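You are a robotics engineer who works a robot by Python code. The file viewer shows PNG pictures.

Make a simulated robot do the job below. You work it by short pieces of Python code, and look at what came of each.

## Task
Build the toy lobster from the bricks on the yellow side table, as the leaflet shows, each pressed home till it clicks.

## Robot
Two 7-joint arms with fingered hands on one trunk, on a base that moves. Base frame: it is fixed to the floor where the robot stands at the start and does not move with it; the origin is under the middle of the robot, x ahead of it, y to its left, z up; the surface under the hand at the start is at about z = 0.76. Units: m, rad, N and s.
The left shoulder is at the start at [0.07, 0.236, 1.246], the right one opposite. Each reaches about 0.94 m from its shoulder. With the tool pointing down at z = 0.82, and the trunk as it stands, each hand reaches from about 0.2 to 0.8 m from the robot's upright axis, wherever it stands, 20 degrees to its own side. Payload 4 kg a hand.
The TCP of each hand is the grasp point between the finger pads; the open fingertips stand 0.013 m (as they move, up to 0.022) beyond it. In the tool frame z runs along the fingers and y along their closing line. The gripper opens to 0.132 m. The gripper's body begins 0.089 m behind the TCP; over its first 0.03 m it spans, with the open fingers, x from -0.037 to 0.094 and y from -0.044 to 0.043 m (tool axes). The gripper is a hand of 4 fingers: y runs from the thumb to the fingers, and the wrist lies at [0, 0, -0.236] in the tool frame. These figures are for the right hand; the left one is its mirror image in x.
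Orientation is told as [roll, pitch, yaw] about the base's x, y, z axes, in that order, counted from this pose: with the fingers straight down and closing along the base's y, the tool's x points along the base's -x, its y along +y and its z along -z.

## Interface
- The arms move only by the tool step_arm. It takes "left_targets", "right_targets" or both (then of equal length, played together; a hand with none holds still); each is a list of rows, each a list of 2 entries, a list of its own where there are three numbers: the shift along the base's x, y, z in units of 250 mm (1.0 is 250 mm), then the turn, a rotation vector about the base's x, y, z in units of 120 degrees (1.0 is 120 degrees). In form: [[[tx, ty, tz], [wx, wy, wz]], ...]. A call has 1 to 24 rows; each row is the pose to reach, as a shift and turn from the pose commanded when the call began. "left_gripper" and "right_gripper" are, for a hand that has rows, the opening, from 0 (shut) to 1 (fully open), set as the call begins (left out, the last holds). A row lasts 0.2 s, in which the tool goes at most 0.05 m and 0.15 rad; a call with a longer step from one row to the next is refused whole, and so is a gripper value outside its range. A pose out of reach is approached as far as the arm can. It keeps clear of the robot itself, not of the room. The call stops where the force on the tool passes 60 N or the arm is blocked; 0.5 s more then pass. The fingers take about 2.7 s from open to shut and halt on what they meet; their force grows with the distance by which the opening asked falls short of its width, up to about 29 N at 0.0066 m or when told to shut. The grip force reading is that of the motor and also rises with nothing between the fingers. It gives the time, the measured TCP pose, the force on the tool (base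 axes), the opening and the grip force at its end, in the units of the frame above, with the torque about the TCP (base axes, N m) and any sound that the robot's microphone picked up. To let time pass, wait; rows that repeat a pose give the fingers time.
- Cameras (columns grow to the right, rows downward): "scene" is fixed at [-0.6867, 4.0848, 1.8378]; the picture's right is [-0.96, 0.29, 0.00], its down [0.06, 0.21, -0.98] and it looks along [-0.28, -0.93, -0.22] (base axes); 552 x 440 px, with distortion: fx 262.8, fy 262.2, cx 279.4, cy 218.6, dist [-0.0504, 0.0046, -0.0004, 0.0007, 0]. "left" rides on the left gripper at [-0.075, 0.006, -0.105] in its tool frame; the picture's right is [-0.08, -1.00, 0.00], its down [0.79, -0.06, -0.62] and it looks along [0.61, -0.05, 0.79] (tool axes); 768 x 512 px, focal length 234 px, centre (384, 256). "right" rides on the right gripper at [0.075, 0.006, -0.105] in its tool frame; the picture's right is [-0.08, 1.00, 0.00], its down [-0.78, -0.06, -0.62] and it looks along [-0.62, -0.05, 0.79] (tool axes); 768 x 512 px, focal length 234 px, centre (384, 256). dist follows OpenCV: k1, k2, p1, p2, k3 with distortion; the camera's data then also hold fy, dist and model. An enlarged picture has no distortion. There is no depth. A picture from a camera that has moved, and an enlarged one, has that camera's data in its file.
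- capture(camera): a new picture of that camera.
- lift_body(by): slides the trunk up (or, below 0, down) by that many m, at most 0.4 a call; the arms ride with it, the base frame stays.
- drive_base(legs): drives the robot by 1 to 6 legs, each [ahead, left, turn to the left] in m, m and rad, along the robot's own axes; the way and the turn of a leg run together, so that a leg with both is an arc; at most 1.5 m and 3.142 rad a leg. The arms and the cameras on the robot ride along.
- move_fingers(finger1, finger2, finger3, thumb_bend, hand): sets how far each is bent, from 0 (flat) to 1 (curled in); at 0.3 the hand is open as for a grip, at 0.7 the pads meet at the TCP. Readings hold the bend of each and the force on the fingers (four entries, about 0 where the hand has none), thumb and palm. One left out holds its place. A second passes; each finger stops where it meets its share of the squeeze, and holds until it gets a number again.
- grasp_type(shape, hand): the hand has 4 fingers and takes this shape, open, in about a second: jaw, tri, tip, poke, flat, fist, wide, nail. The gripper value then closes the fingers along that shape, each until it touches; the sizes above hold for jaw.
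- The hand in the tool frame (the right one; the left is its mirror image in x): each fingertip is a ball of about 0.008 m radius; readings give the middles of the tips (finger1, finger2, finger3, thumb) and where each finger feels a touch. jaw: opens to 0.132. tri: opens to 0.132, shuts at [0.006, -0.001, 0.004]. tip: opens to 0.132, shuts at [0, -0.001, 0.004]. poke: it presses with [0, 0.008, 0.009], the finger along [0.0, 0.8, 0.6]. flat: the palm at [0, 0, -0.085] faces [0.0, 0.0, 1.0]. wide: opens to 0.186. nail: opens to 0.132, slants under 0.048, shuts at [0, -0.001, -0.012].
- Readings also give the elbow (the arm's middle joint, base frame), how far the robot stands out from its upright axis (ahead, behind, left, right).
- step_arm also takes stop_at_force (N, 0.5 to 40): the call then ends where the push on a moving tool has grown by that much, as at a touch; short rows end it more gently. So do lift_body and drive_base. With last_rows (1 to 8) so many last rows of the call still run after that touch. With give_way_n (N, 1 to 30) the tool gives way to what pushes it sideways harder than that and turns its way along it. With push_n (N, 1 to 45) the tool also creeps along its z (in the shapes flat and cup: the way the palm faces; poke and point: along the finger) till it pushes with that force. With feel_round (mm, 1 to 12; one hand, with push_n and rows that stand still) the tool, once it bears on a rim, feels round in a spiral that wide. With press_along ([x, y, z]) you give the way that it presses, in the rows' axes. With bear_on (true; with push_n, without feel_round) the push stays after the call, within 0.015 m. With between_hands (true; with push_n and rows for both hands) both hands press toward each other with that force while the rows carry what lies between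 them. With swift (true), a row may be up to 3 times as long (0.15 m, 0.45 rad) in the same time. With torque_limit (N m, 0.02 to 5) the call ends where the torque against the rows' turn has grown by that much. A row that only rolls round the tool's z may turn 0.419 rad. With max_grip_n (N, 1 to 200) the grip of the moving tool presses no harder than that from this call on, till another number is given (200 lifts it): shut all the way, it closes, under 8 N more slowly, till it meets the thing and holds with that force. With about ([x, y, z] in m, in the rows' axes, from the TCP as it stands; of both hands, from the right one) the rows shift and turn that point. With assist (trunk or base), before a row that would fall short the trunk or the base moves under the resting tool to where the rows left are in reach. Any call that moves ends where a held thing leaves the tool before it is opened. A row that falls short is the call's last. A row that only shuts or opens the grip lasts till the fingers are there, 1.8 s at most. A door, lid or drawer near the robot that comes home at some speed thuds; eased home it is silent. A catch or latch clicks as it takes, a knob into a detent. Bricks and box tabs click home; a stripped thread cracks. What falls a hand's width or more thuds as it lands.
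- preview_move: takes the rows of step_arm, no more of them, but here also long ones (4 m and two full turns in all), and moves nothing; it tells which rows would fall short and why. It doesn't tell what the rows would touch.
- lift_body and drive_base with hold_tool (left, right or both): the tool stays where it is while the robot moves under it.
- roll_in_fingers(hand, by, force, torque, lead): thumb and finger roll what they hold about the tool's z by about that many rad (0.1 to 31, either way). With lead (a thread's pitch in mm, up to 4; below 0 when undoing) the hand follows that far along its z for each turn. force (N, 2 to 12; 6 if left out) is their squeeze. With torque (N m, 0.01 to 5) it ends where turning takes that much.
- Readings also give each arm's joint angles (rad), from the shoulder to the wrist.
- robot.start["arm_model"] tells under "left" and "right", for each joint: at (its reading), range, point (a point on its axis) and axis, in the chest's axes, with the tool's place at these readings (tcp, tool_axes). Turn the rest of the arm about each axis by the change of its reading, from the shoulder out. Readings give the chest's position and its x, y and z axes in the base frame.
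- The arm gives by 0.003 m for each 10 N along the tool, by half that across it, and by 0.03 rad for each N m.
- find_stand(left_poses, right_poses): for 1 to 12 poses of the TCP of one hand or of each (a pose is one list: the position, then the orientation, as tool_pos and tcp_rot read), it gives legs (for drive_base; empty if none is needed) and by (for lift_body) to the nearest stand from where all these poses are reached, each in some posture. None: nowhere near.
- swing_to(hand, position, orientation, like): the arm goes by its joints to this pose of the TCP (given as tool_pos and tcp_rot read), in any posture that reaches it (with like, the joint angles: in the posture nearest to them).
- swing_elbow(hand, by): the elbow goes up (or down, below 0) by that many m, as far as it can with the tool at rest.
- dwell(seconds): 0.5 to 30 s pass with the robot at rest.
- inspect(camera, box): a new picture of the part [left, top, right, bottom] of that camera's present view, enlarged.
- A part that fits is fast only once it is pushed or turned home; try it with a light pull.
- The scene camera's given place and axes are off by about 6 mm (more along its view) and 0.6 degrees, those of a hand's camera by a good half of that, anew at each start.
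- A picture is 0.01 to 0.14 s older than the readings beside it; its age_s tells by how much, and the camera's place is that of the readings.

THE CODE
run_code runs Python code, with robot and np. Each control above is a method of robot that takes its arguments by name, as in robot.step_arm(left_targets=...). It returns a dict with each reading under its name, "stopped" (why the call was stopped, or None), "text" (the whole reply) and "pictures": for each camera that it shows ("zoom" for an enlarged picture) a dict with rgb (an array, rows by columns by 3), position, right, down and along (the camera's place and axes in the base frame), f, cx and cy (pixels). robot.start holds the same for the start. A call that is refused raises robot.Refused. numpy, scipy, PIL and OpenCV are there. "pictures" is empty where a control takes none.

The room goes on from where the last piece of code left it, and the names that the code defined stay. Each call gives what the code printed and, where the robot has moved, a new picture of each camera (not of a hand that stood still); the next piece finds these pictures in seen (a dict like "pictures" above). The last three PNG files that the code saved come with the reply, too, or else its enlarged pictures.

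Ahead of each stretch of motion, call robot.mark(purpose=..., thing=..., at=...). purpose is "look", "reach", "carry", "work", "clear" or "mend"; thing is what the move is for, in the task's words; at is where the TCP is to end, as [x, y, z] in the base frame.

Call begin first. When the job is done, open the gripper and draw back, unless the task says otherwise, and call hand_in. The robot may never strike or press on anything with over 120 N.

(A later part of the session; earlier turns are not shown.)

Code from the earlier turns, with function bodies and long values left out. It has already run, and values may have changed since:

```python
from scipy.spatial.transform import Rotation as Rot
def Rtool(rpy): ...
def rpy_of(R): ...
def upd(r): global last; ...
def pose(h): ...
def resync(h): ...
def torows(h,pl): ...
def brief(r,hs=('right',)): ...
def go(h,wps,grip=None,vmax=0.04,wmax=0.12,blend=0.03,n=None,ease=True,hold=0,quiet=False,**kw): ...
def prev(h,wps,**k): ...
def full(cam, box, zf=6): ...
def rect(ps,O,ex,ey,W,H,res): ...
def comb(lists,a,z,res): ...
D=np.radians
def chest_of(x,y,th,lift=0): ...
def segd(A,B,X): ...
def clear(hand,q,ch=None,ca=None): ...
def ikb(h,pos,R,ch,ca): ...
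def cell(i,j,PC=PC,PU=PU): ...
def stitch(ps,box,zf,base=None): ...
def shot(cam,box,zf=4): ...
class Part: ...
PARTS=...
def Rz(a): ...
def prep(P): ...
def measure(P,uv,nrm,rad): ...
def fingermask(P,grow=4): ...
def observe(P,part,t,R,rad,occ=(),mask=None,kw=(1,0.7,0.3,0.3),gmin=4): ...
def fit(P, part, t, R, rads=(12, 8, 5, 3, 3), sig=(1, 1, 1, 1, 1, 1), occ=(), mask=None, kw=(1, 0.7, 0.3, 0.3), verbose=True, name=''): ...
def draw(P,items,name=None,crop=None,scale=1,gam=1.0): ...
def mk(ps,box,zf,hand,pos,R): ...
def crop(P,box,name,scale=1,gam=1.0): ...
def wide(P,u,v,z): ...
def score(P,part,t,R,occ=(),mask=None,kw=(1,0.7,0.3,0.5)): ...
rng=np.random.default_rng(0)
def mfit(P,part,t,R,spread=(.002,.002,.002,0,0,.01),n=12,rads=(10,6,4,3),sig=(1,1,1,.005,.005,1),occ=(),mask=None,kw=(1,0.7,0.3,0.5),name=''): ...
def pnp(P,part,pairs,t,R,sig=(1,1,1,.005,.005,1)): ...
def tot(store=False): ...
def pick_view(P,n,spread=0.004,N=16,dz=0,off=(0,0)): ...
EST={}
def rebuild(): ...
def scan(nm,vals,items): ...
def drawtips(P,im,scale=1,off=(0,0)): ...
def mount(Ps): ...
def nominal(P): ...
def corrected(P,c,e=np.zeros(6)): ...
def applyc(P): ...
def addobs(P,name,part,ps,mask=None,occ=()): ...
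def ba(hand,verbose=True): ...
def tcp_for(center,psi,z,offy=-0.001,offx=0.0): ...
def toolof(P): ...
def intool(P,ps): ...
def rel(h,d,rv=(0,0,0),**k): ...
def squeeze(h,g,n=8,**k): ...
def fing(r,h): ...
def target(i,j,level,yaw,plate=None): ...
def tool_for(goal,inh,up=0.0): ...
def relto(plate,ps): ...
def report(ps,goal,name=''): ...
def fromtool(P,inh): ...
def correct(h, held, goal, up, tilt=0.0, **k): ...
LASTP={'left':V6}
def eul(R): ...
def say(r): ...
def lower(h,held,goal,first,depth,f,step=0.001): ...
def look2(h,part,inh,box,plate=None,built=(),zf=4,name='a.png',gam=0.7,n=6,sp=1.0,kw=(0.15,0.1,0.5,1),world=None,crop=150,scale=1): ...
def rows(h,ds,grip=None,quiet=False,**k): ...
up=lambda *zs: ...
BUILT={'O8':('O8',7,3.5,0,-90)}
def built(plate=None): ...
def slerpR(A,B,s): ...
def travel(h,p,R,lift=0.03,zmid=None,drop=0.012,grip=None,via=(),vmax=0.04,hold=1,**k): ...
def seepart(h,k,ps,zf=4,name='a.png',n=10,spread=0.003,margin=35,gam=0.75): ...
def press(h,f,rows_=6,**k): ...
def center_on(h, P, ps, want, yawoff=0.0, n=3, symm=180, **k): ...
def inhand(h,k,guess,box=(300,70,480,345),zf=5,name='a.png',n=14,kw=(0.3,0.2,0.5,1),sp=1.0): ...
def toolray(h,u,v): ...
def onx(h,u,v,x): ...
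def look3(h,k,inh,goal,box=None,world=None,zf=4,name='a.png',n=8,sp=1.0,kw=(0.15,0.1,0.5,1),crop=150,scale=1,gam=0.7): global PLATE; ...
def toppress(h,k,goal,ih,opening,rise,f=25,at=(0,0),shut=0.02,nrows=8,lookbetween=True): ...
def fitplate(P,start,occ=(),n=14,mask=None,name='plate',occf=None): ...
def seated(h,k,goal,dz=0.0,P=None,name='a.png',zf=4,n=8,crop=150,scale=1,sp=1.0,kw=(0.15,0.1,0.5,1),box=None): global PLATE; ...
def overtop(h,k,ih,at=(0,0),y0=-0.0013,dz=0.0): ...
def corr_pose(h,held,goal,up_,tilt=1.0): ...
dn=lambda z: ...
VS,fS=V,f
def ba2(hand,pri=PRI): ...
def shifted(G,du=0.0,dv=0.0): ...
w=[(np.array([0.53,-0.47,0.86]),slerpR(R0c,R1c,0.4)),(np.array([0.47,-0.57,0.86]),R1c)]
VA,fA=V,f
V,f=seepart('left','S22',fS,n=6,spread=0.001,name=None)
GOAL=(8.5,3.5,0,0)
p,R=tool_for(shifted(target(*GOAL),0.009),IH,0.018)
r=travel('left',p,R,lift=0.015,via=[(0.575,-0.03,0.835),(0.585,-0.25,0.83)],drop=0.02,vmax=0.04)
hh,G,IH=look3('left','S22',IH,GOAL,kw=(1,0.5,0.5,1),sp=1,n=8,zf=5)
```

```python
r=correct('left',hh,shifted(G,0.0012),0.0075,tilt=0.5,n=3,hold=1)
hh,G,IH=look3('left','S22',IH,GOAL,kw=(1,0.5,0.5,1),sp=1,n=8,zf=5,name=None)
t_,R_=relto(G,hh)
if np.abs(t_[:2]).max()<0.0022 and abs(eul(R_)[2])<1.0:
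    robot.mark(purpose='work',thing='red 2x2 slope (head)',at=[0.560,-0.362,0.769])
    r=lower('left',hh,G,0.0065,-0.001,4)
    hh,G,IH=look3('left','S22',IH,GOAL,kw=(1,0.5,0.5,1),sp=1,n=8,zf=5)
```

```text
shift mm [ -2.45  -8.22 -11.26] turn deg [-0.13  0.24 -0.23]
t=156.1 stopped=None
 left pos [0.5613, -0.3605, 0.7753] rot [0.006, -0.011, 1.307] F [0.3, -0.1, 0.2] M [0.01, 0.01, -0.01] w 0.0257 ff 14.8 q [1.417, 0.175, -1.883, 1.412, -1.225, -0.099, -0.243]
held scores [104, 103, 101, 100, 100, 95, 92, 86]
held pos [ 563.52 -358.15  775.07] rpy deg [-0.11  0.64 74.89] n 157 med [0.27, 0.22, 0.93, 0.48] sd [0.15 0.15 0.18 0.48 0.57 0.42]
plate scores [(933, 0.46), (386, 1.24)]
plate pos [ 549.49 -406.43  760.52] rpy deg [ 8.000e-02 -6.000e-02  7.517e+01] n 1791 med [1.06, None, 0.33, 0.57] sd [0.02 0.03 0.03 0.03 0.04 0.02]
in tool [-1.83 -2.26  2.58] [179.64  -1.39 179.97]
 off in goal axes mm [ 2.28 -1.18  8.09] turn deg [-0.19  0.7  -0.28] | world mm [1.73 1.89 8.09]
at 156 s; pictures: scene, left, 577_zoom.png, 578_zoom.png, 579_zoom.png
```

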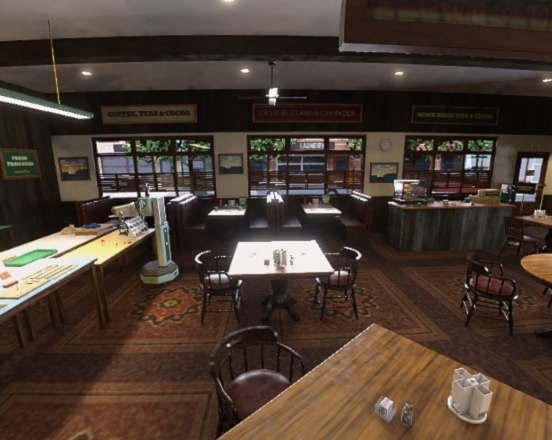

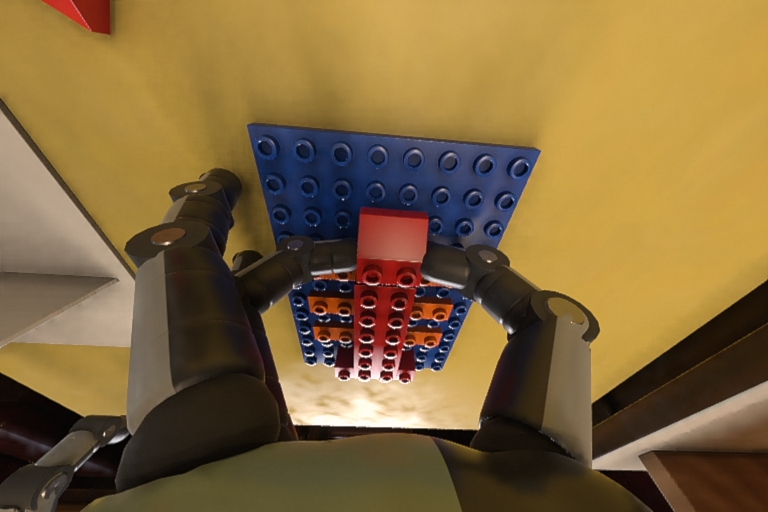

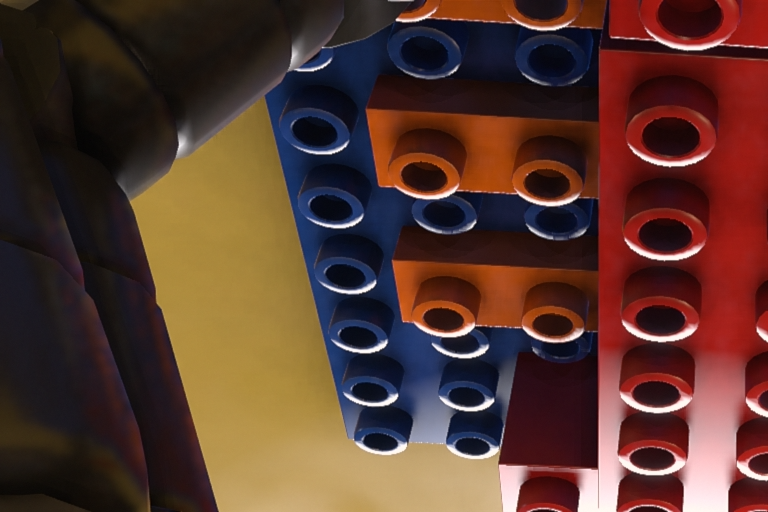

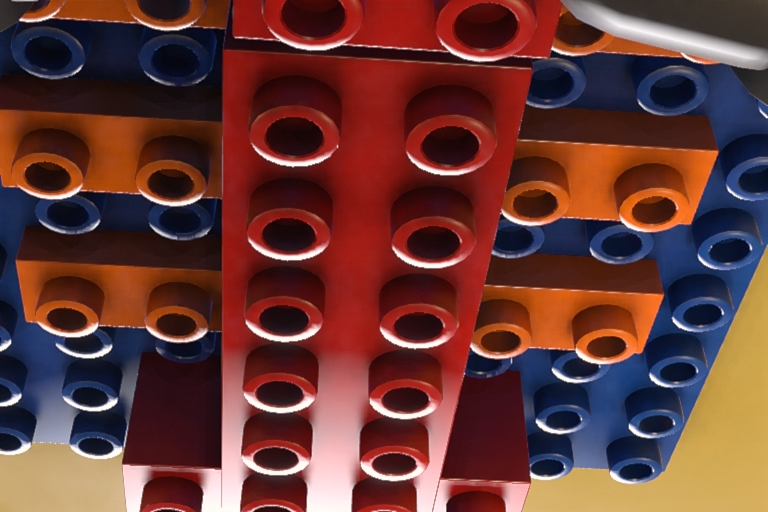

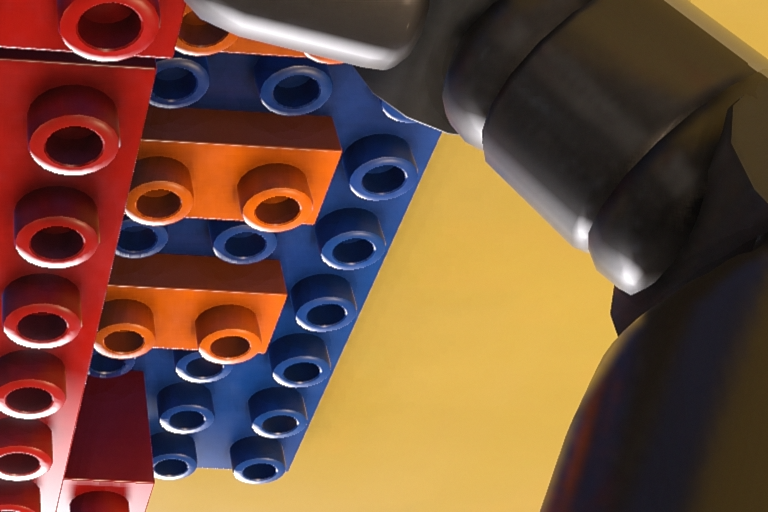

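```python
robot.mark(purpose='work',thing='red 2x2 slope (head)',at=[0.560,-0.362,0.769])
r=lower('left',hh,shifted(G,0.0002),0.007,-0.001,4)
hh,G,IH=look3('left','S22',IH,GOAL,kw=(1,0.5,0.5,1),sp=1,n=8,zf=5)
```

```text
shift [-1.68 -1.71 -1.09] rows 9
t=158.1 stopped=stopped in row 8 (left hand): the force on the tool changed by as much as was asked; the commanded pose now lies on the row's line, as far along as the tool got
 left pos [0.5598, -0.3631, 0.7707] rot [0.006, -0.011, 1.309] F [-0.6, 0.3, 1.1] M [0.0, 0.02, 0.03] w 0.0257 ff 15.0 q [1.408, 0.166, -1.887, 1.403, -1.22, -0.103, -0.241]
[[-0.0231, 0.0773, 0.0045], [0.0001, 0.0199, -0.0121], [0.0231, 0.0782, 0.004], [0.0004, -0.0242, -0.0138]] [0.1, 12.8, 0.0, 0.0, 12.8, 0.0] [None, [0.0, 0.0139, -0.0109], None, [0.0, -0.017, -0.0128]] [0.27, 0.69, 0.27, 0.5]
held scores [100, 99, 99, 96, 96, 93, 79, 30]
held pos [ 561.51 -360.22  769.07] rpy deg [-0.26  0.14 75.25] n 159 med [0.26, 0.36, 0.83, 0.42] sd [0.15 0.15 0.18 0.49 0.6  0.45]
plate scores [(879, 0.5), (852, 0.83)]
plate pos [ 549.31 -406.69  759.01] rpy deg [-0.000e+00  2.000e-02  7.527e+01] n 1710 med [1.12, None, 0.37, 0.55] sd [0.02 0.03 0.03 0.02 0.03 0.02]
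in tool [-1.92 -2.26  2.55] [179.58  -0.84 179.69]
 off in goal axes mm [0.05 0.02 3.67] turn deg [-0.26  0.13 -0.01] | world mm [-0.01  0.05  3.67]
at 158 s; pictures: scene, left, a.png
```

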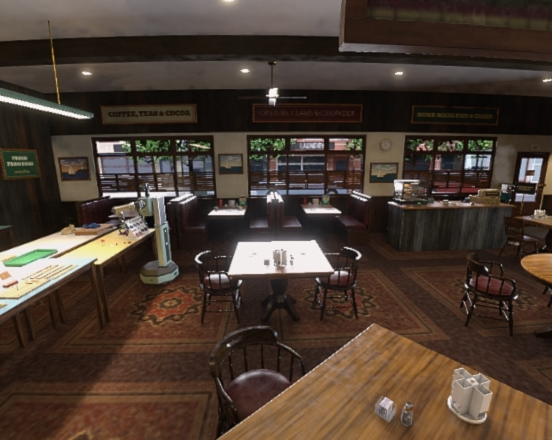

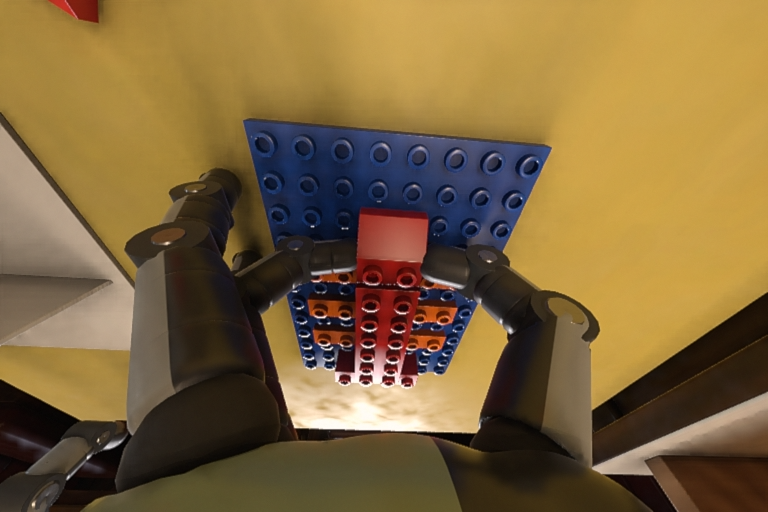

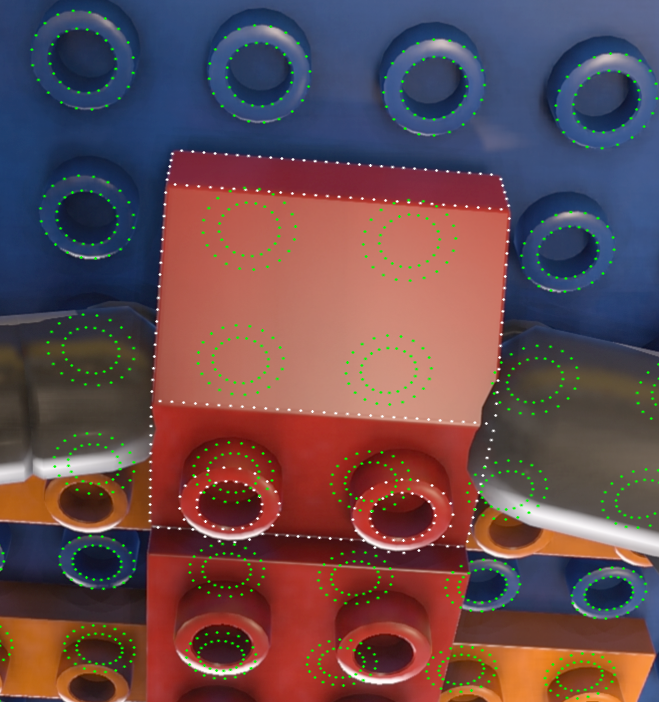

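```python
r=press('left',25,9,press_along=[0,0,-1])
hh,G,IH=seated('left','S22',GOAL,0.001,kw=(1,0.5,0.5,1),sp=1.5,n=14,zf=5)
```

```text
t=160.2 stopped=None
 left pos [0.5611, -0.3636, 0.766] rot [0.024, -0.007, 1.308] F [0.0, 2.6, 25.3] M [0.11, 0.79, -0.02] w 0.0278 ff 15.3 q [1.396, 0.157, -1.887, 1.36, -1.213, -0.079, -0.274]
  mean F [0.19, 2.43, 19.64]
  >> heard: click
[[-0.0231, 0.0786, 0.0035], [0.0, 0.0212, -0.0125], [0.0228, 0.0792, 0.003], [0.0007, -0.0228, -0.0138]] [4.8, 18.3, 6.4, 0.0, 15.6, 0.0] [[-0.0229, 0.0794, 0.0099], [-0.0004, 0.0149, -0.0102], [0.0229, 0.0792, 0.0078], [-0.001, -0.0159, -0.0101]] [0.25, 0.69, 0.25, 0.5]
plate scores [(906, 0.49), (904, 0.48)]
plate pos [ 550.14 -407.16  759.27] rpy deg [1.000e-02 6.000e-02 7.528e+01] n 1697 med [1.4, None, 0.39, 0.55] sd [0.02 0.03 0.03 0.02 0.03 0.02]
S22 scores [90, 88, 86, 85, 78, 76, 76, 76]
S22 pos [ 562.34 -360.87  765.62] rpy deg [-0.24  0.39 75.6 ] n 158 med [0.38, 0.89, 0.42, 0.96] sd [0.17 0.16 0.19 0.54 0.64 0.49]
in tool [-1.85 -1.4   1.21] [178.49  -0.76 179.41]
 off in goal axes mm [-0.14 -0.04  0.  ] turn deg [-0.24  0.33  0.33] | world mm [ 0.   -0.14  0.  ]
at 160 s; pictures: scene, left, a.png
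```

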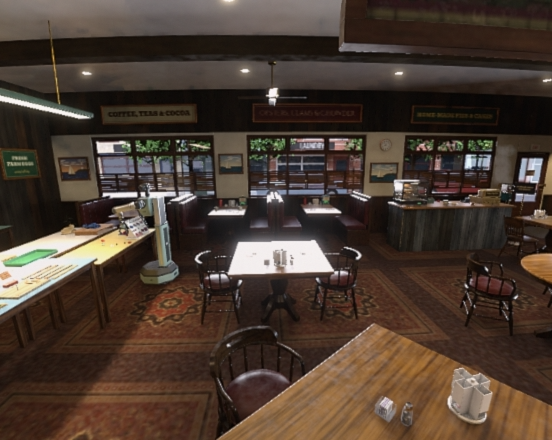

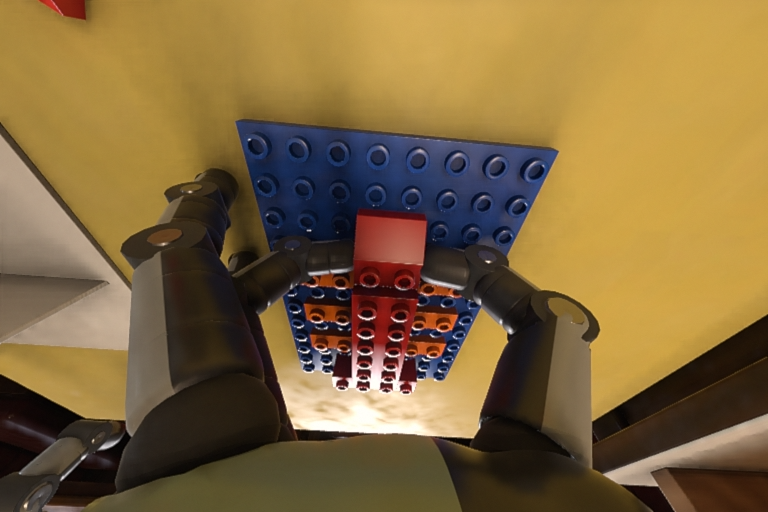

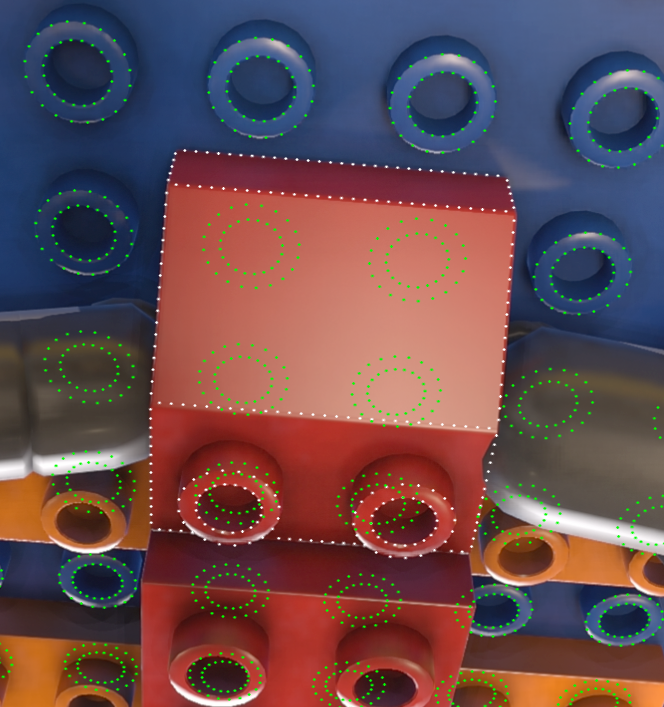

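```python
BUILT['head']=('S22',8.5,3.5,0,0)
robot.mark(purpose='clear',thing='red 2x2 slope (head)',at=[0.561,-0.363,0.80])
r=rows('left',up(6,8,9.5,14,28,44),grip=0.32)
resync('left')
robot.mark(purpose='reach',thing='red 2x3 slope (claw)',at=[0.741,-0.014,0.7645])
p,R=tcp_for(EST['S23b'][0],D(136.5),0.792,offy=-0.001,offx=0.005)
r=travel('left',p,R,lift=0.015,zmid=0.835,drop=0.02,grip=0.335,vmax=0.04);fing(r,'left')
VB,fB=seepart('left','S23',EST['S23b'],n=14)
```

```text
t=161.9 stopped=None
 left pos [0.5593, -0.363, 0.7995] rot [0.003, -0.013, 1.31] F [-0.5, 0.3, -0.8] M [0.01, 0.0, 0.01] w 0.0415 ff 0.1 q [1.449, 0.187, -1.85, 1.459, -1.267, -0.089, -0.209]
[[-0.0231, 0.1003, -0.0116], [0.0002, 0.0301, -0.0114], [0.023, 0.1022, -0.0116], [-0.0002, -0.0315, -0.0129]] [0.1, 0.0, 0.1, 0.0, 0.0, 0.0] None [0.04, 0.61, 0.01, 0.42]
t=165.8 stopped=None
 left pos [0.7415, -0.0139, 0.7952] rot [0.006, -0.001, 2.388] F [0.1, -0.1, -0.2] M [0.04, -0.01, -0.01] w 0.0426 ff 0.0 q [1.47, 0.89, -1.895, 1.307, -1.161, 0.044, 0.03]
[[-0.0231, 0.1024, -0.0123], [0.0002, 0.0301, -0.0114], [0.0231, 0.0992, -0.0103], [-0.0002, -0.0315, -0.0129]] [0.0, 0.1, 0.1, 0.0, 0.0, 0.1] None [0.0, 0.6, 0.02, 0.42]
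S23 scores [124, 124, 124, 124, 123, 123, 123, 123]
S23 pos [743.69 -17.19 758.4 ] rpy deg [-3.0000e-02  2.0000e-02  1.3689e+02] n 178 med [0.4, 0.7, 0.75, 0.94] sd [0.14 0.11 0.28 0.17 0.17 0.21]
in tool [ 6.01 -1.8  35.17] [ 1.7977e+02 -2.0000e-02  1.7980e+02]
at 166 s; pictures: scene, left, a.png
```

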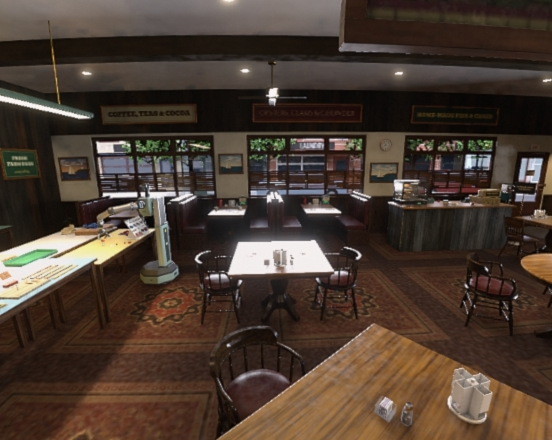

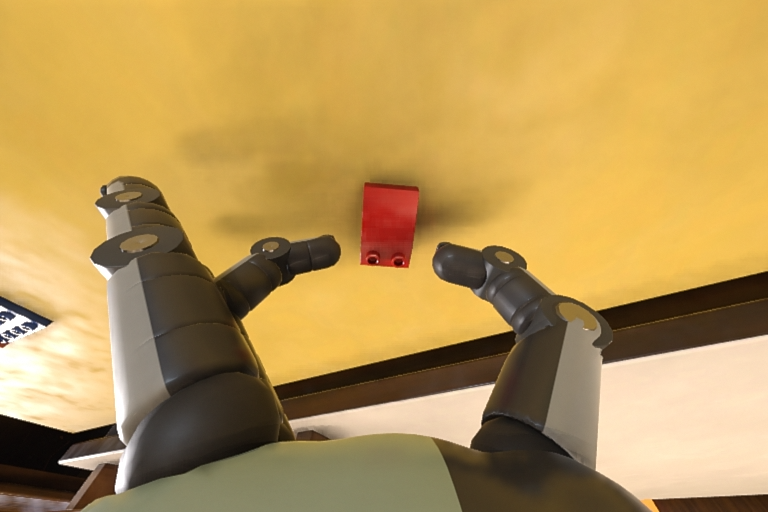

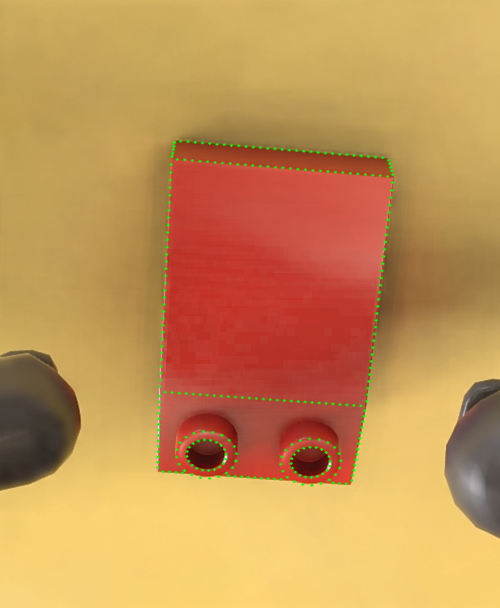

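```python
robot.mark(purpose='reach',thing='red 2x3 slope (claw)',at=[0.302,-0.513,0.763])
V,f=seepart('right','S23',fA,n=6,spread=0.001,name=None)
r=center_on('right',V,f,(0.005,-0.001,0.0035))
r=squeeze('right',0.0,9)
robot.mark(purpose='carry',thing='red 2x3 slope (claw)',at=[0.612,-0.361,0.771])
r=rel('right',[0,-0.004,0.035],vmax=0.01);fing(r,'right')
IH=inhand('right','S23',(np.array([0.005,-0.002,0.003]),np.diag([-1.,1,-1])),box=(315,170,460,320),zf=6,kw=(1,0.5,0.5,1),sp=1.5,n=24)
```

```text
S23 scores [147, 147, 147, 147, 147, 147]
S23 pos [ 306.07 -515.37  760.41] rpy deg [-1.100e-01  1.000e-02  1.615e+02] n 203 med [0.4, 0.67, 0.73, 0.46] sd [0.13 0.09 0.29 0.16 0.14 0.21]
in tool [ 5.62 -0.24 38.22] [ 179.82   -0.39 -179.36]
shift [  0.11  -0.82 -34.76] turn [-0.06 -0.38 -0.64]
t=167.1 stopped=None
 right pos [0.3004, -0.5141, 0.764] rot [0.002, -0.001, 2.823] F [-0.4, -0.1, 0.2] M [0.0, 0.0, 0.0] w 0.0423 ff 0.0 q [1.475, 0.768, -2.19, 2.244, -1.044, -0.471, -1.798]
t=168.6 stopped=None
 right pos [0.3005, -0.514, 0.7642] rot [0.002, 0.001, 2.823] F [0.6, -0.3, -0.2] M [-0.04, -0.01, -0.01] w 0.027 ff 8.9 q [1.477, 0.77, -2.19, 2.246, -1.042, -0.471, -1.798]
[-0.0002, 0.0195, -0.0117] [0.0001, -0.0247, -0.013] [0.0, 6.5, 0.2, 0.0, 6.1, 0.1] ['right_touch: [-, [-0.0001, 0.0145, -0.0124], -, [0.0009, -0.0176, -0.0106]]']
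t=170.2 stopped=None
 right pos [0.3, -0.5188, 0.7989] rot [0.002, 0.001, 2.823] F [-0.2, -0.9, -0.6] M [0.01, -0.03, -0.01] w 0.0269 ff 9.0 q [1.557, 0.805, -2.159, 2.328, -1.117, -0.412, -1.737]
[[0.0234, 0.0792, 0.0041], [-0.0002, 0.0195, -0.0117], [-0.0231, 0.0869, 0.0006], [0.0003, -0.0243, -0.0129]] [0.1, 6.7, 0.0, 0.1, 6.5, 0.0] [None, [-0.0008, 0.0133, -0.011], None, [0.0009, -0.0176, -0.0104]] [0.25, 0.69, 0.16, 0.5]
held scores [103, 102, 100, 97, 96, 96, 96, 96]
held pos [ 306.41 -518.16  795.97] rpy deg [  2.57  -0.69 161.3 ] n 164 med [0.26, 0.43, 1.65, 1.12] sd [0.09 0.09 0.15 0.22 0.15 0.15]
in tool [ 4.7  -0.68  2.81] [-177.62    0.85 -179.69]
at 170 s; pictures: scene, right, a.png
```

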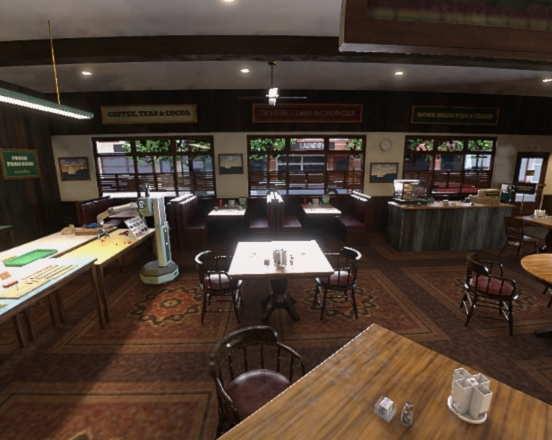

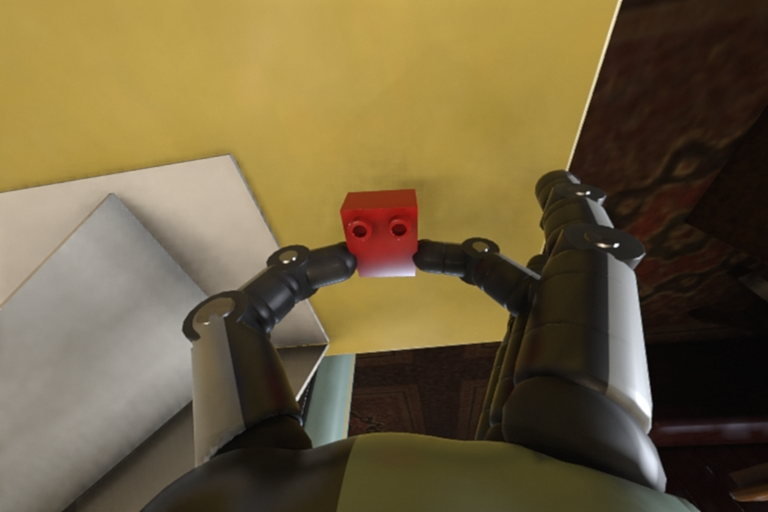

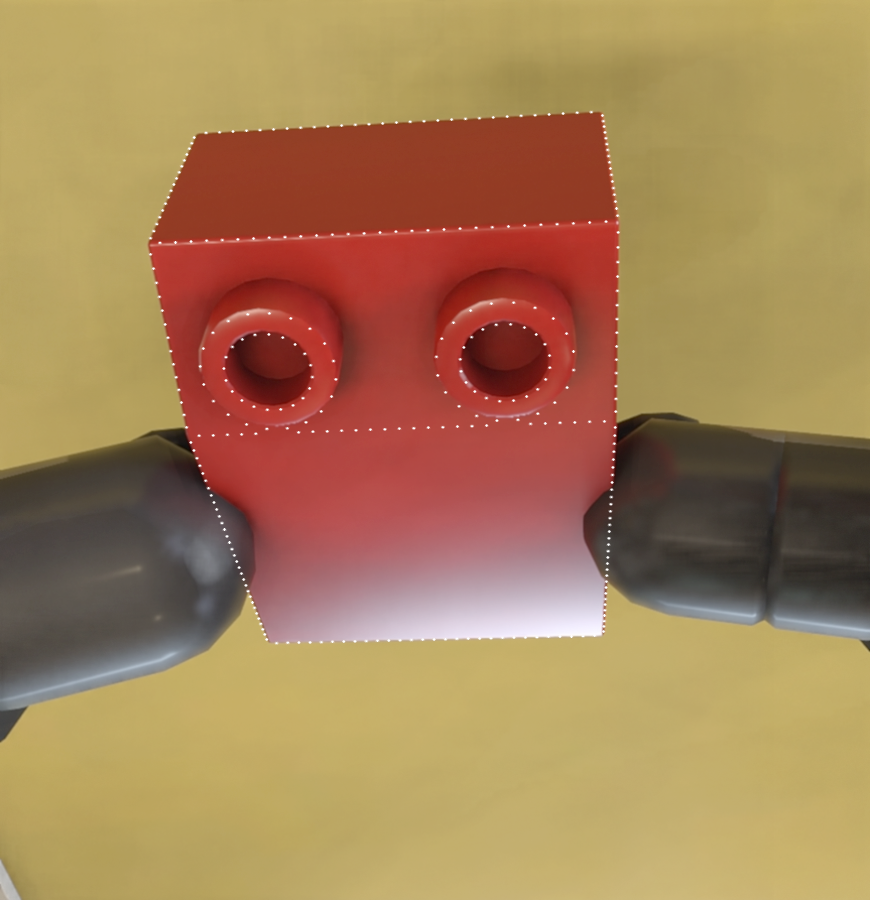

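```python
P=LASTP['right'];ps0=fromtool(P,IH)
for LIP,HB,HS in[(.007,.0188,.0046),(.0064,.0188,.0046),(.0075,.0188,.0046),(.007,.0192,.0046),(.007,.0188,.0042),(.007,.019,.0044),(.0064,.019,.0044)]:
    rebuild();out=[]
    for PP,ps,sg in((P,ps0,(1,1,1,.05,.05,1)),(V,f,(1,1,1,.002,.002,1)),(VB,fB,(1,1,1,.002,.002,1))):
        best=None
        for k in range(6):
            d=rng.normal(size=6)*[.0004,.0004,.0006,.01*(sg[3]>.01),.015*(sg[3]>.01),.004]*(k>0)
            f_=fit(PP,PARTS['S23'],ps[0]+d[:3],Rot.from_rotvec(d[3:]).as_matrix()@ps[1],rads=(12,7,4,3),sig=sg,mask=fingermask(PP),kw=(1,0.7,0.7,1.5),verbose=False);s=score(PP,PARTS['S23'],*f_,mask=fingermask(PP),kw=(1,.7,.7,1.5))
            if best is None or s>best[0]: best=(s,f_)
        ih=intool(PP,best[1]);out.append('%d %s %s'%(best[0],np.round(ih[0]*1e3,1),eul(ih[1])[:2] if PP is P else ''))
    print(LIP,HB,HS,*out,sep=' | ')
LIP,HB,HS=.007,.0188,.0046;rebuild()
```

```text
0.007 | 0.0188 | 0.0046 | 111 [ 4.7 -0.7  2.9] [-177.66    0.92] | 166 [ 5.6 -0.2 38.2]  | 141 [ 6.1 -1.8 35.3] 
0.0064 | 0.0188 | 0.0046 | 113 [ 4.7 -0.7  2.5] [-177.67    1.61] | 157 [ 5.8 -0.2 37.6]  | 134 [ 6.  -1.8 35.2] 
0.0075 | 0.0188 | 0.0046 | 98 [ 4.6 -0.7  3.3] [-177.61    0.57] | 160 [ 5.5 -0.3 38.8]  | 140 [ 6.  -1.8 35.2] 
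0.007 | 0.0192 | 0.0046 | 112 [ 4.5 -0.7  3.1] [-177.69    1.29] | 160 [ 5.6 -0.2 38.4]  | 140 [ 6.3 -1.8 35.9] 
0.007 | 0.0188 | 0.0042 | 134 [ 4.7 -0.7  2.8] [-177.59    0.84] | 173 [ 5.6 -0.2 38.2]  | 150 [ 5.9 -1.7 34.9] 
0.007 | 0.019 | 0.0044 | 123 [ 4.6 -0.7  2.9] [-177.67    1.02] | 172 [ 5.6 -0.2 38.3]  | 147 [ 6.1 -1.8 35.4] 
0.0064 | 0.019 | 0.0044 | 119 [ 4.6 -0.7  2.6] [-177.69    1.6 ] | 159 [ 5.8 -0.2 37.8]  | 137 [ 6.1 -1.8 35.4]
at 170 s; pictures: none, as the robot has not moved
```

```python
r=upd(robot.move_fingers(finger1=0.0,finger3=0.0,hand='right'));fing(r,'right')
GOAL=(9,0.5,0,0)
p,R=tool_for(shifted(target(*GOAL),0.002),IH,0.022);R=slerpR(Rtool((0,0,rpy_of(R)[2])),R,0.6);print(p,rpy_of(R))
w=[(np.array([0.35,-0.575,0.835]),Rtool((0,0,D(152)))),(np.array([0.47,-0.56,0.85]),Rtool((0,0,D(118)))),(np.array([0.60,-0.39,0.84]),R),(p+[0,0,0.025],R),(p,R)]
t=prev('right',w,vmax=0.035);print(t)
if t.startswith('every'):
    r=go('right',w,vmax=0.035,hold=1);fing(r,'right')
    hh,G,IH=look3('right','S23',IH,GOAL,kw=(1,0.5,0.5,1),sp=1,n=8,zf=4)
```

```text
[[0.0227, 0.0922, -0.0033], [0.0, 0.0202, -0.0102], [-0.0231, 0.0869, 0.0006], [0.0003, -0.0243, -0.0129]] [0.0, 6.6, 0.0, 0.1, 6.4, 0.0] [None, [0.0005, 0.0144, -0.0116], None, [0.0009, -0.0178, -0.0096]] [0.13, 0.69, 0.16, 0.5]
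[ 0.61172249 -0.35845863  0.79030657] [-0.02479725  0.00962545  1.31881276]
every row is in reach
right fingertips at the last pose, as now bent (base frame): [[0.516, -0.358, 0.794], [0.592, -0.353, 0.802], [0.533, -0.314, 0.789], [0.634, -0.364, 0.805]]
t=175.4 stopped=None
 right pos [0.6127, -0.3588, 0.7909] rot [-0.026, 0.012, 1.325] F [0.8, -0.4, -0.1] M [-0.04, 0.0, 0.03] w 0.1064 ff 5.9 q [1.449, -0.068, -1.934, 1.086, -1.194, 0.023, -0.485]
[[0.0237, 0.0935, -0.0058], [0.0, 0.0202, -0.0102], [-0.0231, 0.0869, 0.0006], [0.0003, -0.0243, -0.0129]] [0.0, 6.4, 0.0, 0.1, 5.8, 0.1] [None, [-0.0002, 0.0143, -0.0112], None, [0.0006, -0.0184, -0.0099]] [0.1, 0.69, 0.16, 0.5]
held scores [125, 125, 125, 122, 112, 93, 63, 52]
held pos [ 612.51 -364.74  787.27] rpy deg [-0.31 -0.69 75.46] n 176 med [0.29, 0.11, 0.52, 0.62] sd [0.11 0.13 0.2  0.18 0.3  0.18]
plate scores [(383, 0.49), (222, 0.92)]
plate pos [ 549.89 -407.89  761.23] rpy deg [-2.300e-01  7.000e-02  7.516e+01] n 734 med [1.39, None, 0.51, 0.48] sd [0.04 0.03 0.1  0.08 0.1  0.03]
in tool [ 4.95 -1.02  3.75] [-178.77    1.25 -179.54]
 off in goal axes mm [ 1.71 -1.58 19.51] turn deg [-0.07 -0.77  0.3 ] | world mm [ 1.89  1.3  19.52]
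at 175 s; pictures: scene, right, a.png
```

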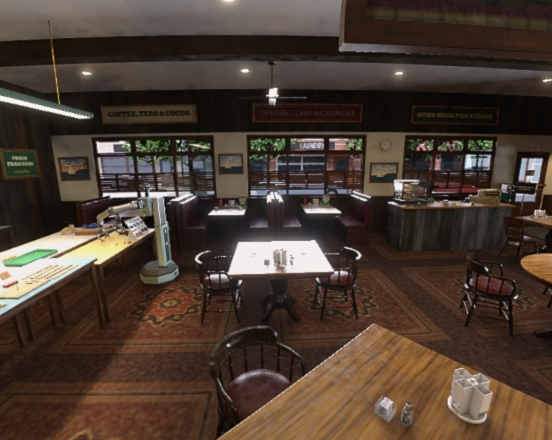

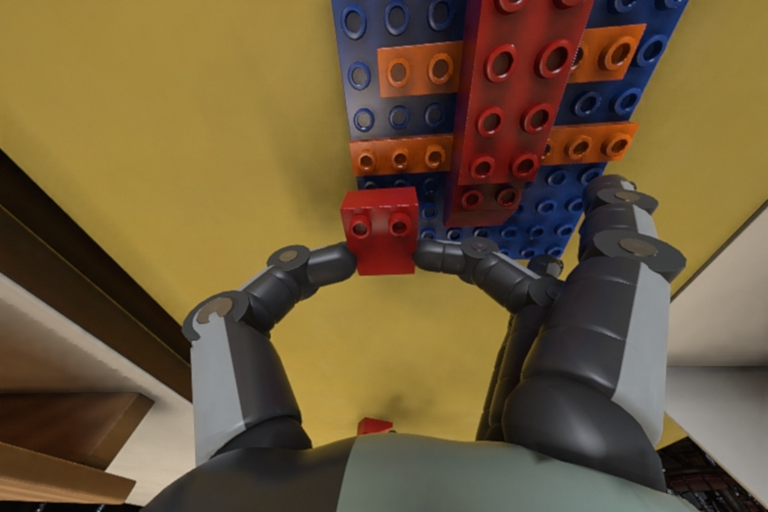

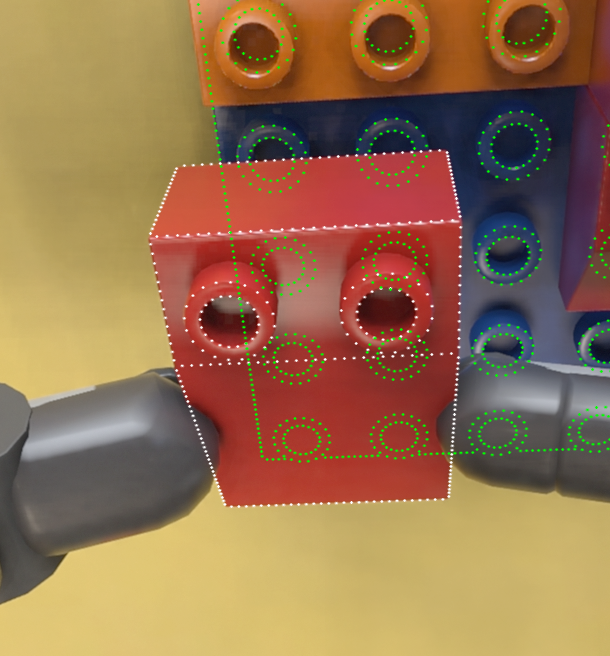

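```python
r=upd(robot.move_fingers(finger1=0.0,finger3=0.0,hand='right'));fing(r,'right')
```

```text
[[0.0228, 0.0978, -0.0085], [0.0, 0.0202, -0.0102], [-0.0231, 0.0869, 0.0006], [0.0003, -0.0243, -0.0129]] [0.0, 6.5, 0.1, 0.0, 5.9, 0.0] [None, [-0.0002, 0.013, -0.0112], None, [0.0006, -0.0179, -0.0101]] [0.05, 0.69, 0.16, 0.5]
at 176 s; pictures: scene, right
```

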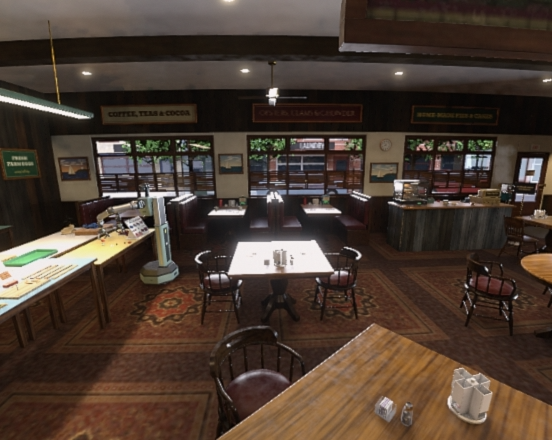

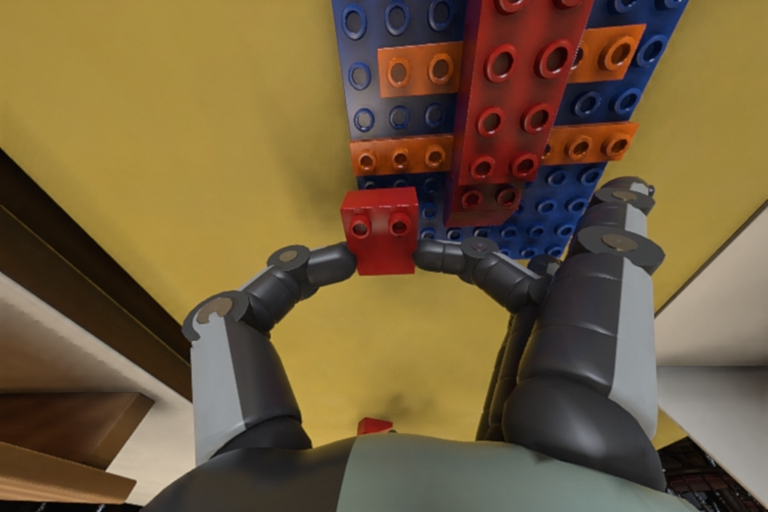

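```python
r=correct('right',hh,shifted(G,0.0012),0.016,tilt=0.0,n=2,hold=1,max_grip_n=14);fing(r,'right')
if r['right_bend'][2]>0.1:
    r=upd(robot.move_fingers(finger3=0.0,hand='right'));fing(r,'right');print(r['text'].split('chest axes')[1])
```

```text
shift mm [-1.56 -0.14 -3.52] turn deg [-0.   0.  -0.3]
t=177.1 stopped=None
 right pos [0.6106, -0.3595, 0.7869] rot [-0.025, 0.01, 1.315] F [0.3, 0.3, 0.4] M [-0.03, 0.01, 0.0] w 0.1077 ff 6.7 q [1.443, -0.066, -1.936, 1.086, -1.192, 0.019, -0.476]
[[0.0232, 0.096, -0.006], [0.0, 0.0202, -0.0102], [-0.0226, 0.0901, -0.0016], [0.0003, -0.0243, -0.0129]] [0.1, 6.4, 0.0, 0.0, 5.9, 0.1] [None, [0.0002, 0.0139, -0.0108], None, [0.0001, -0.0176, -0.0093]] [0.07, 0.69, 0.13, 0.5]
[[0.0228, 0.0934, -0.0039], [0.0, 0.0202, -0.0102], [-0.0232, 0.0954, -0.0061], [0.0003, -0.0243, -0.0129]] [0.0, 6.5, 0.0, 0.0, 6.0, 0.0] [None, [0.0002, 0.0141, -0.0109], None, [0.001, -0.0178, -0.0105]] [0.1, 0.69, 0.09, 0.5]
: [[0.9405, -0.3396, -0.0042], [0.3396, 0.9406, -0.0018], [0.0045, 0.0003, 1.0]]
at 178 s; pictures: scene, right
```

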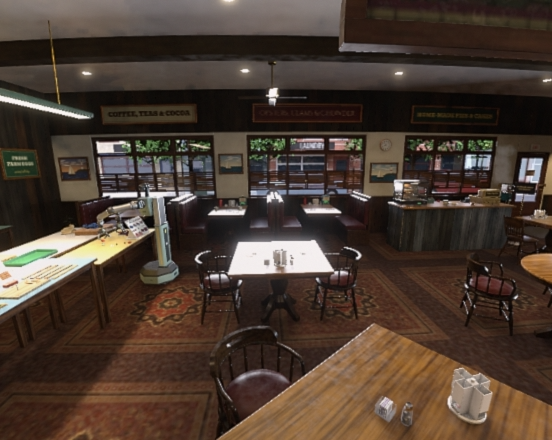

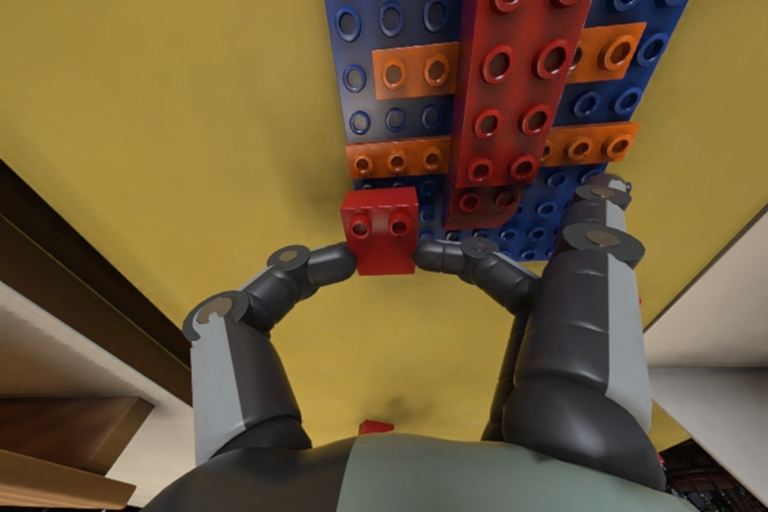

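```python
hh,G,IH=look3('right','S23',IH,GOAL,kw=(1,0.5,0.5,1),sp=1,n=8,zf=4,name=None)
G2=shifted(G,0.0008);G2=(G2[0],G2[1]@Rot.from_euler('x',D(1.1)).as_matrix())
r=correct('right',hh,G2,0.0075,tilt=1.0,n=3,hold=1);fing(r,'right')
hh,G,IH=look3('right','S23',IH,GOAL,kw=(1,0.5,0.5,1),sp=1,n=8,zf=4,crop=250)
```

```text
held scores [126, 125, 125, 125, 125, 125, 112, 69]
held pos [ 611.33 -364.37  783.33] rpy deg [-0.17 -0.73 74.84] n 175 med [0.29, 0.11, 0.64, 0.65] sd [0.11 0.13 0.2  0.19 0.3  0.18]
plate scores [(307, 0.5), (299, 0.56)]
plate pos [ 549.91 -407.08  759.62] rpy deg [-1.800e-01 -4.000e-02  7.503e+01] n 610 med [1.28, None, 0.47, 0.5] sd [0.04 0.03 0.1  0.1  0.1  0.03]
in tool [ 4.97 -1.03  3.73] [-178.79    1.24 -179.53]
 off in goal axes mm [ 1.14 -0.37 17.12] turn deg [ 0.01 -0.7  -0.2 ] | world mm [ 0.6   1.   17.12]
shift mm [-0.33 -0.21 -9.66] turn deg [-0.39  1.23  0.2 ]
t=178.9 stopped=None
 right pos [0.6104, -0.3596, 0.7782] rot [-0.001, 0.022, 1.315] F [0.3, -0.2, -0.7] M [0.03, 0.0, 0.0] w 0.1043 ff 6.2 q [1.426, -0.098, -1.951, 1.018, -1.199, 0.051, -0.506]
[[0.0223, 0.0919, -0.0036], [0.0, 0.0202, -0.0102], [-0.0227, 0.097, -0.0077], [0.0003, -0.0243, -0.0129]] [0.1, 6.4, 0.0, 0.1, 5.9, 0.0] [None, [-0.0007, 0.014, -0.0103], None, [0.0011, -0.0182, -0.0102]] [0.1, 0.69, 0.07, 0.5]
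held scores [124, 124, 124, 114, 112, 111, 110, 45]
held pos [ 609.65 -365.42  774.41] rpy deg [ 1.21 -0.15 74.93] n 174 med [0.43, 0.24, 0.73, 0.57] sd [0.11 0.13 0.21 0.19 0.3  0.19]
plate scores [(248, 0.57), (80, 1.46)]
plate pos [ 549.12 -408.49  759.68] rpy deg [-1.900e-01  4.000e-02  7.512e+01] n 513 med [0.74, None, 0.56, 0.57] sd [0.04 0.03 0.1  0.1  0.1  0.03]
in tool [ 5.03 -1.03  3.66] [-178.79    1.26 -179.55]
 off in goal axes mm [1.16 0.51 8.21] turn deg [ 1.41 -0.19 -0.19] | world mm [-0.22  1.26  8.21]
at 179 s; pictures: scene, right, a.png
```

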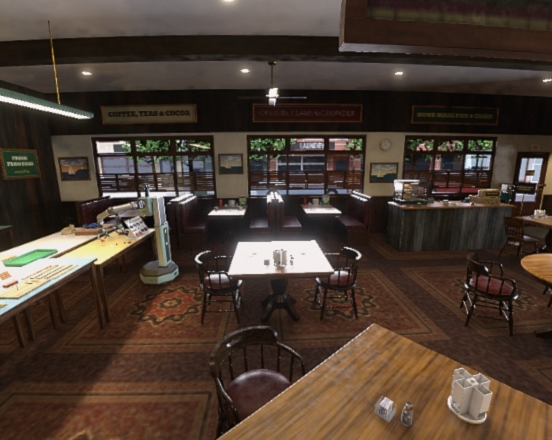

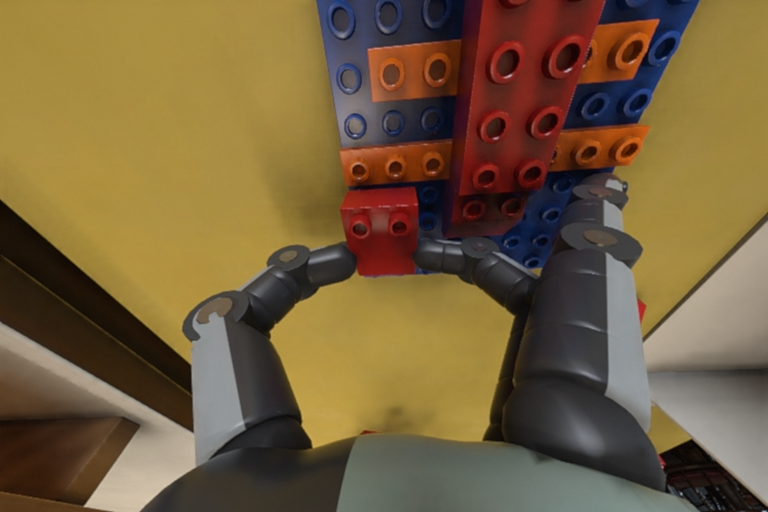

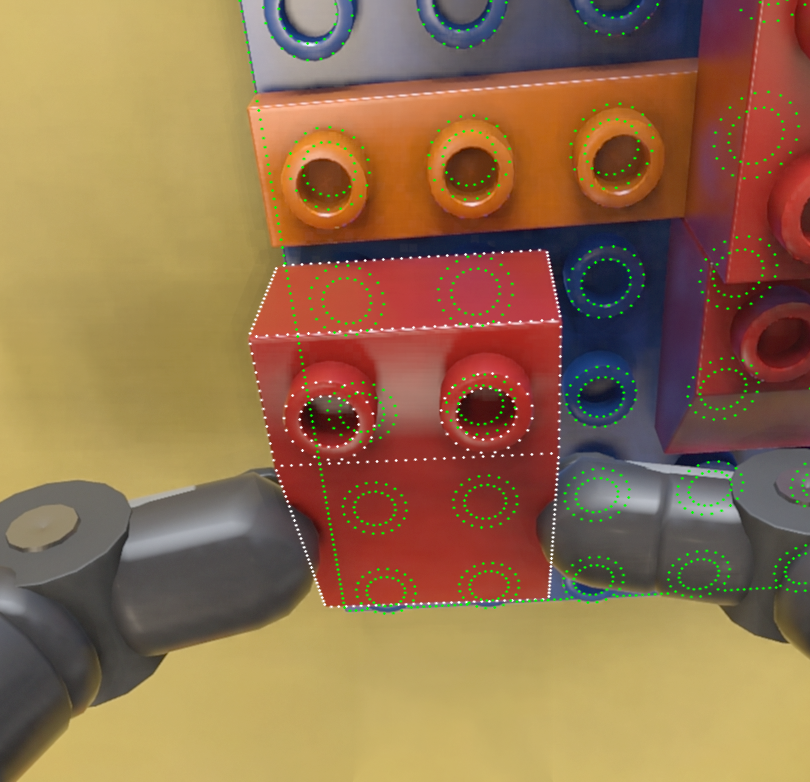

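```python
robot.mark(purpose='work',thing='red 2x3 slope (claw)',at=[0.610,-0.361,0.771])
r=lower('right',hh,shifted(G,0.0001),0.007,-0.001,4)
hh,G,IH=look3('right','S23',IH,GOAL,kw=(1,0.5,0.5,1),sp=1,n=8,zf=4,crop=250)
```

```text
shift [ 0.23 -1.16 -1.21] rows 9
t=181.0 stopped=stopped in row 8 (right hand): the force on the tool changed by as much as was asked; the commanded pose now lies on the row's line, as far along as the tool got
 right pos [0.6106, -0.3601, 0.7732] rot [-0.005, 0.025, 1.322] F [-0.4, -0.1, 2.2] M [-0.01, 0.05, -0.04] w 0.1043 ff 6.6 q [1.419, -0.101, -1.958, 1.011, -1.189, 0.045, -0.517]
[[0.0232, 0.0926, -0.0052], [0.0, 0.0202, -0.0102], [-0.0227, 0.1026, -0.0126], [0.0003, -0.0243, -0.0129]] [0.9, 6.9, 0.0, 0.0, 6.3, 0.0] [[0.0257, 0.0919, 0.0022], [0.0005, 0.0145, -0.01], None, [0.0013, -0.0186, -0.0102]] [0.1, 0.69, 0.01, 0.5]
held scores [108, 107, 107, 107, 107, 107, 107, 106]
held pos [ 610.47 -365.92  769.95] rpy deg [ 0.61  0.41 75.12] n 158 med [0.33, 0.41, 0.59, 0.62] sd [0.11 0.16 0.22 0.21 0.31 0.2 ]
plate scores [(260, 0.53), (106, 1.09)]
plate pos [ 549.86 -407.63  760.04] rpy deg [-0.16  0.08 75.1 ] n 516 med [0.88, None, 0.53, 0.5] sd [0.04 0.03 0.09 0.1  0.08 0.03]
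in tool [ 5.25 -0.92  3.44] [-179.08    0.89 -179.29]
 off in goal axes mm [-0.12  0.13  3.45] turn deg [0.78 0.33 0.02] | world mm [-0.17 -0.08  3.45]
at 181 s; pictures: scene, right, a.png
```

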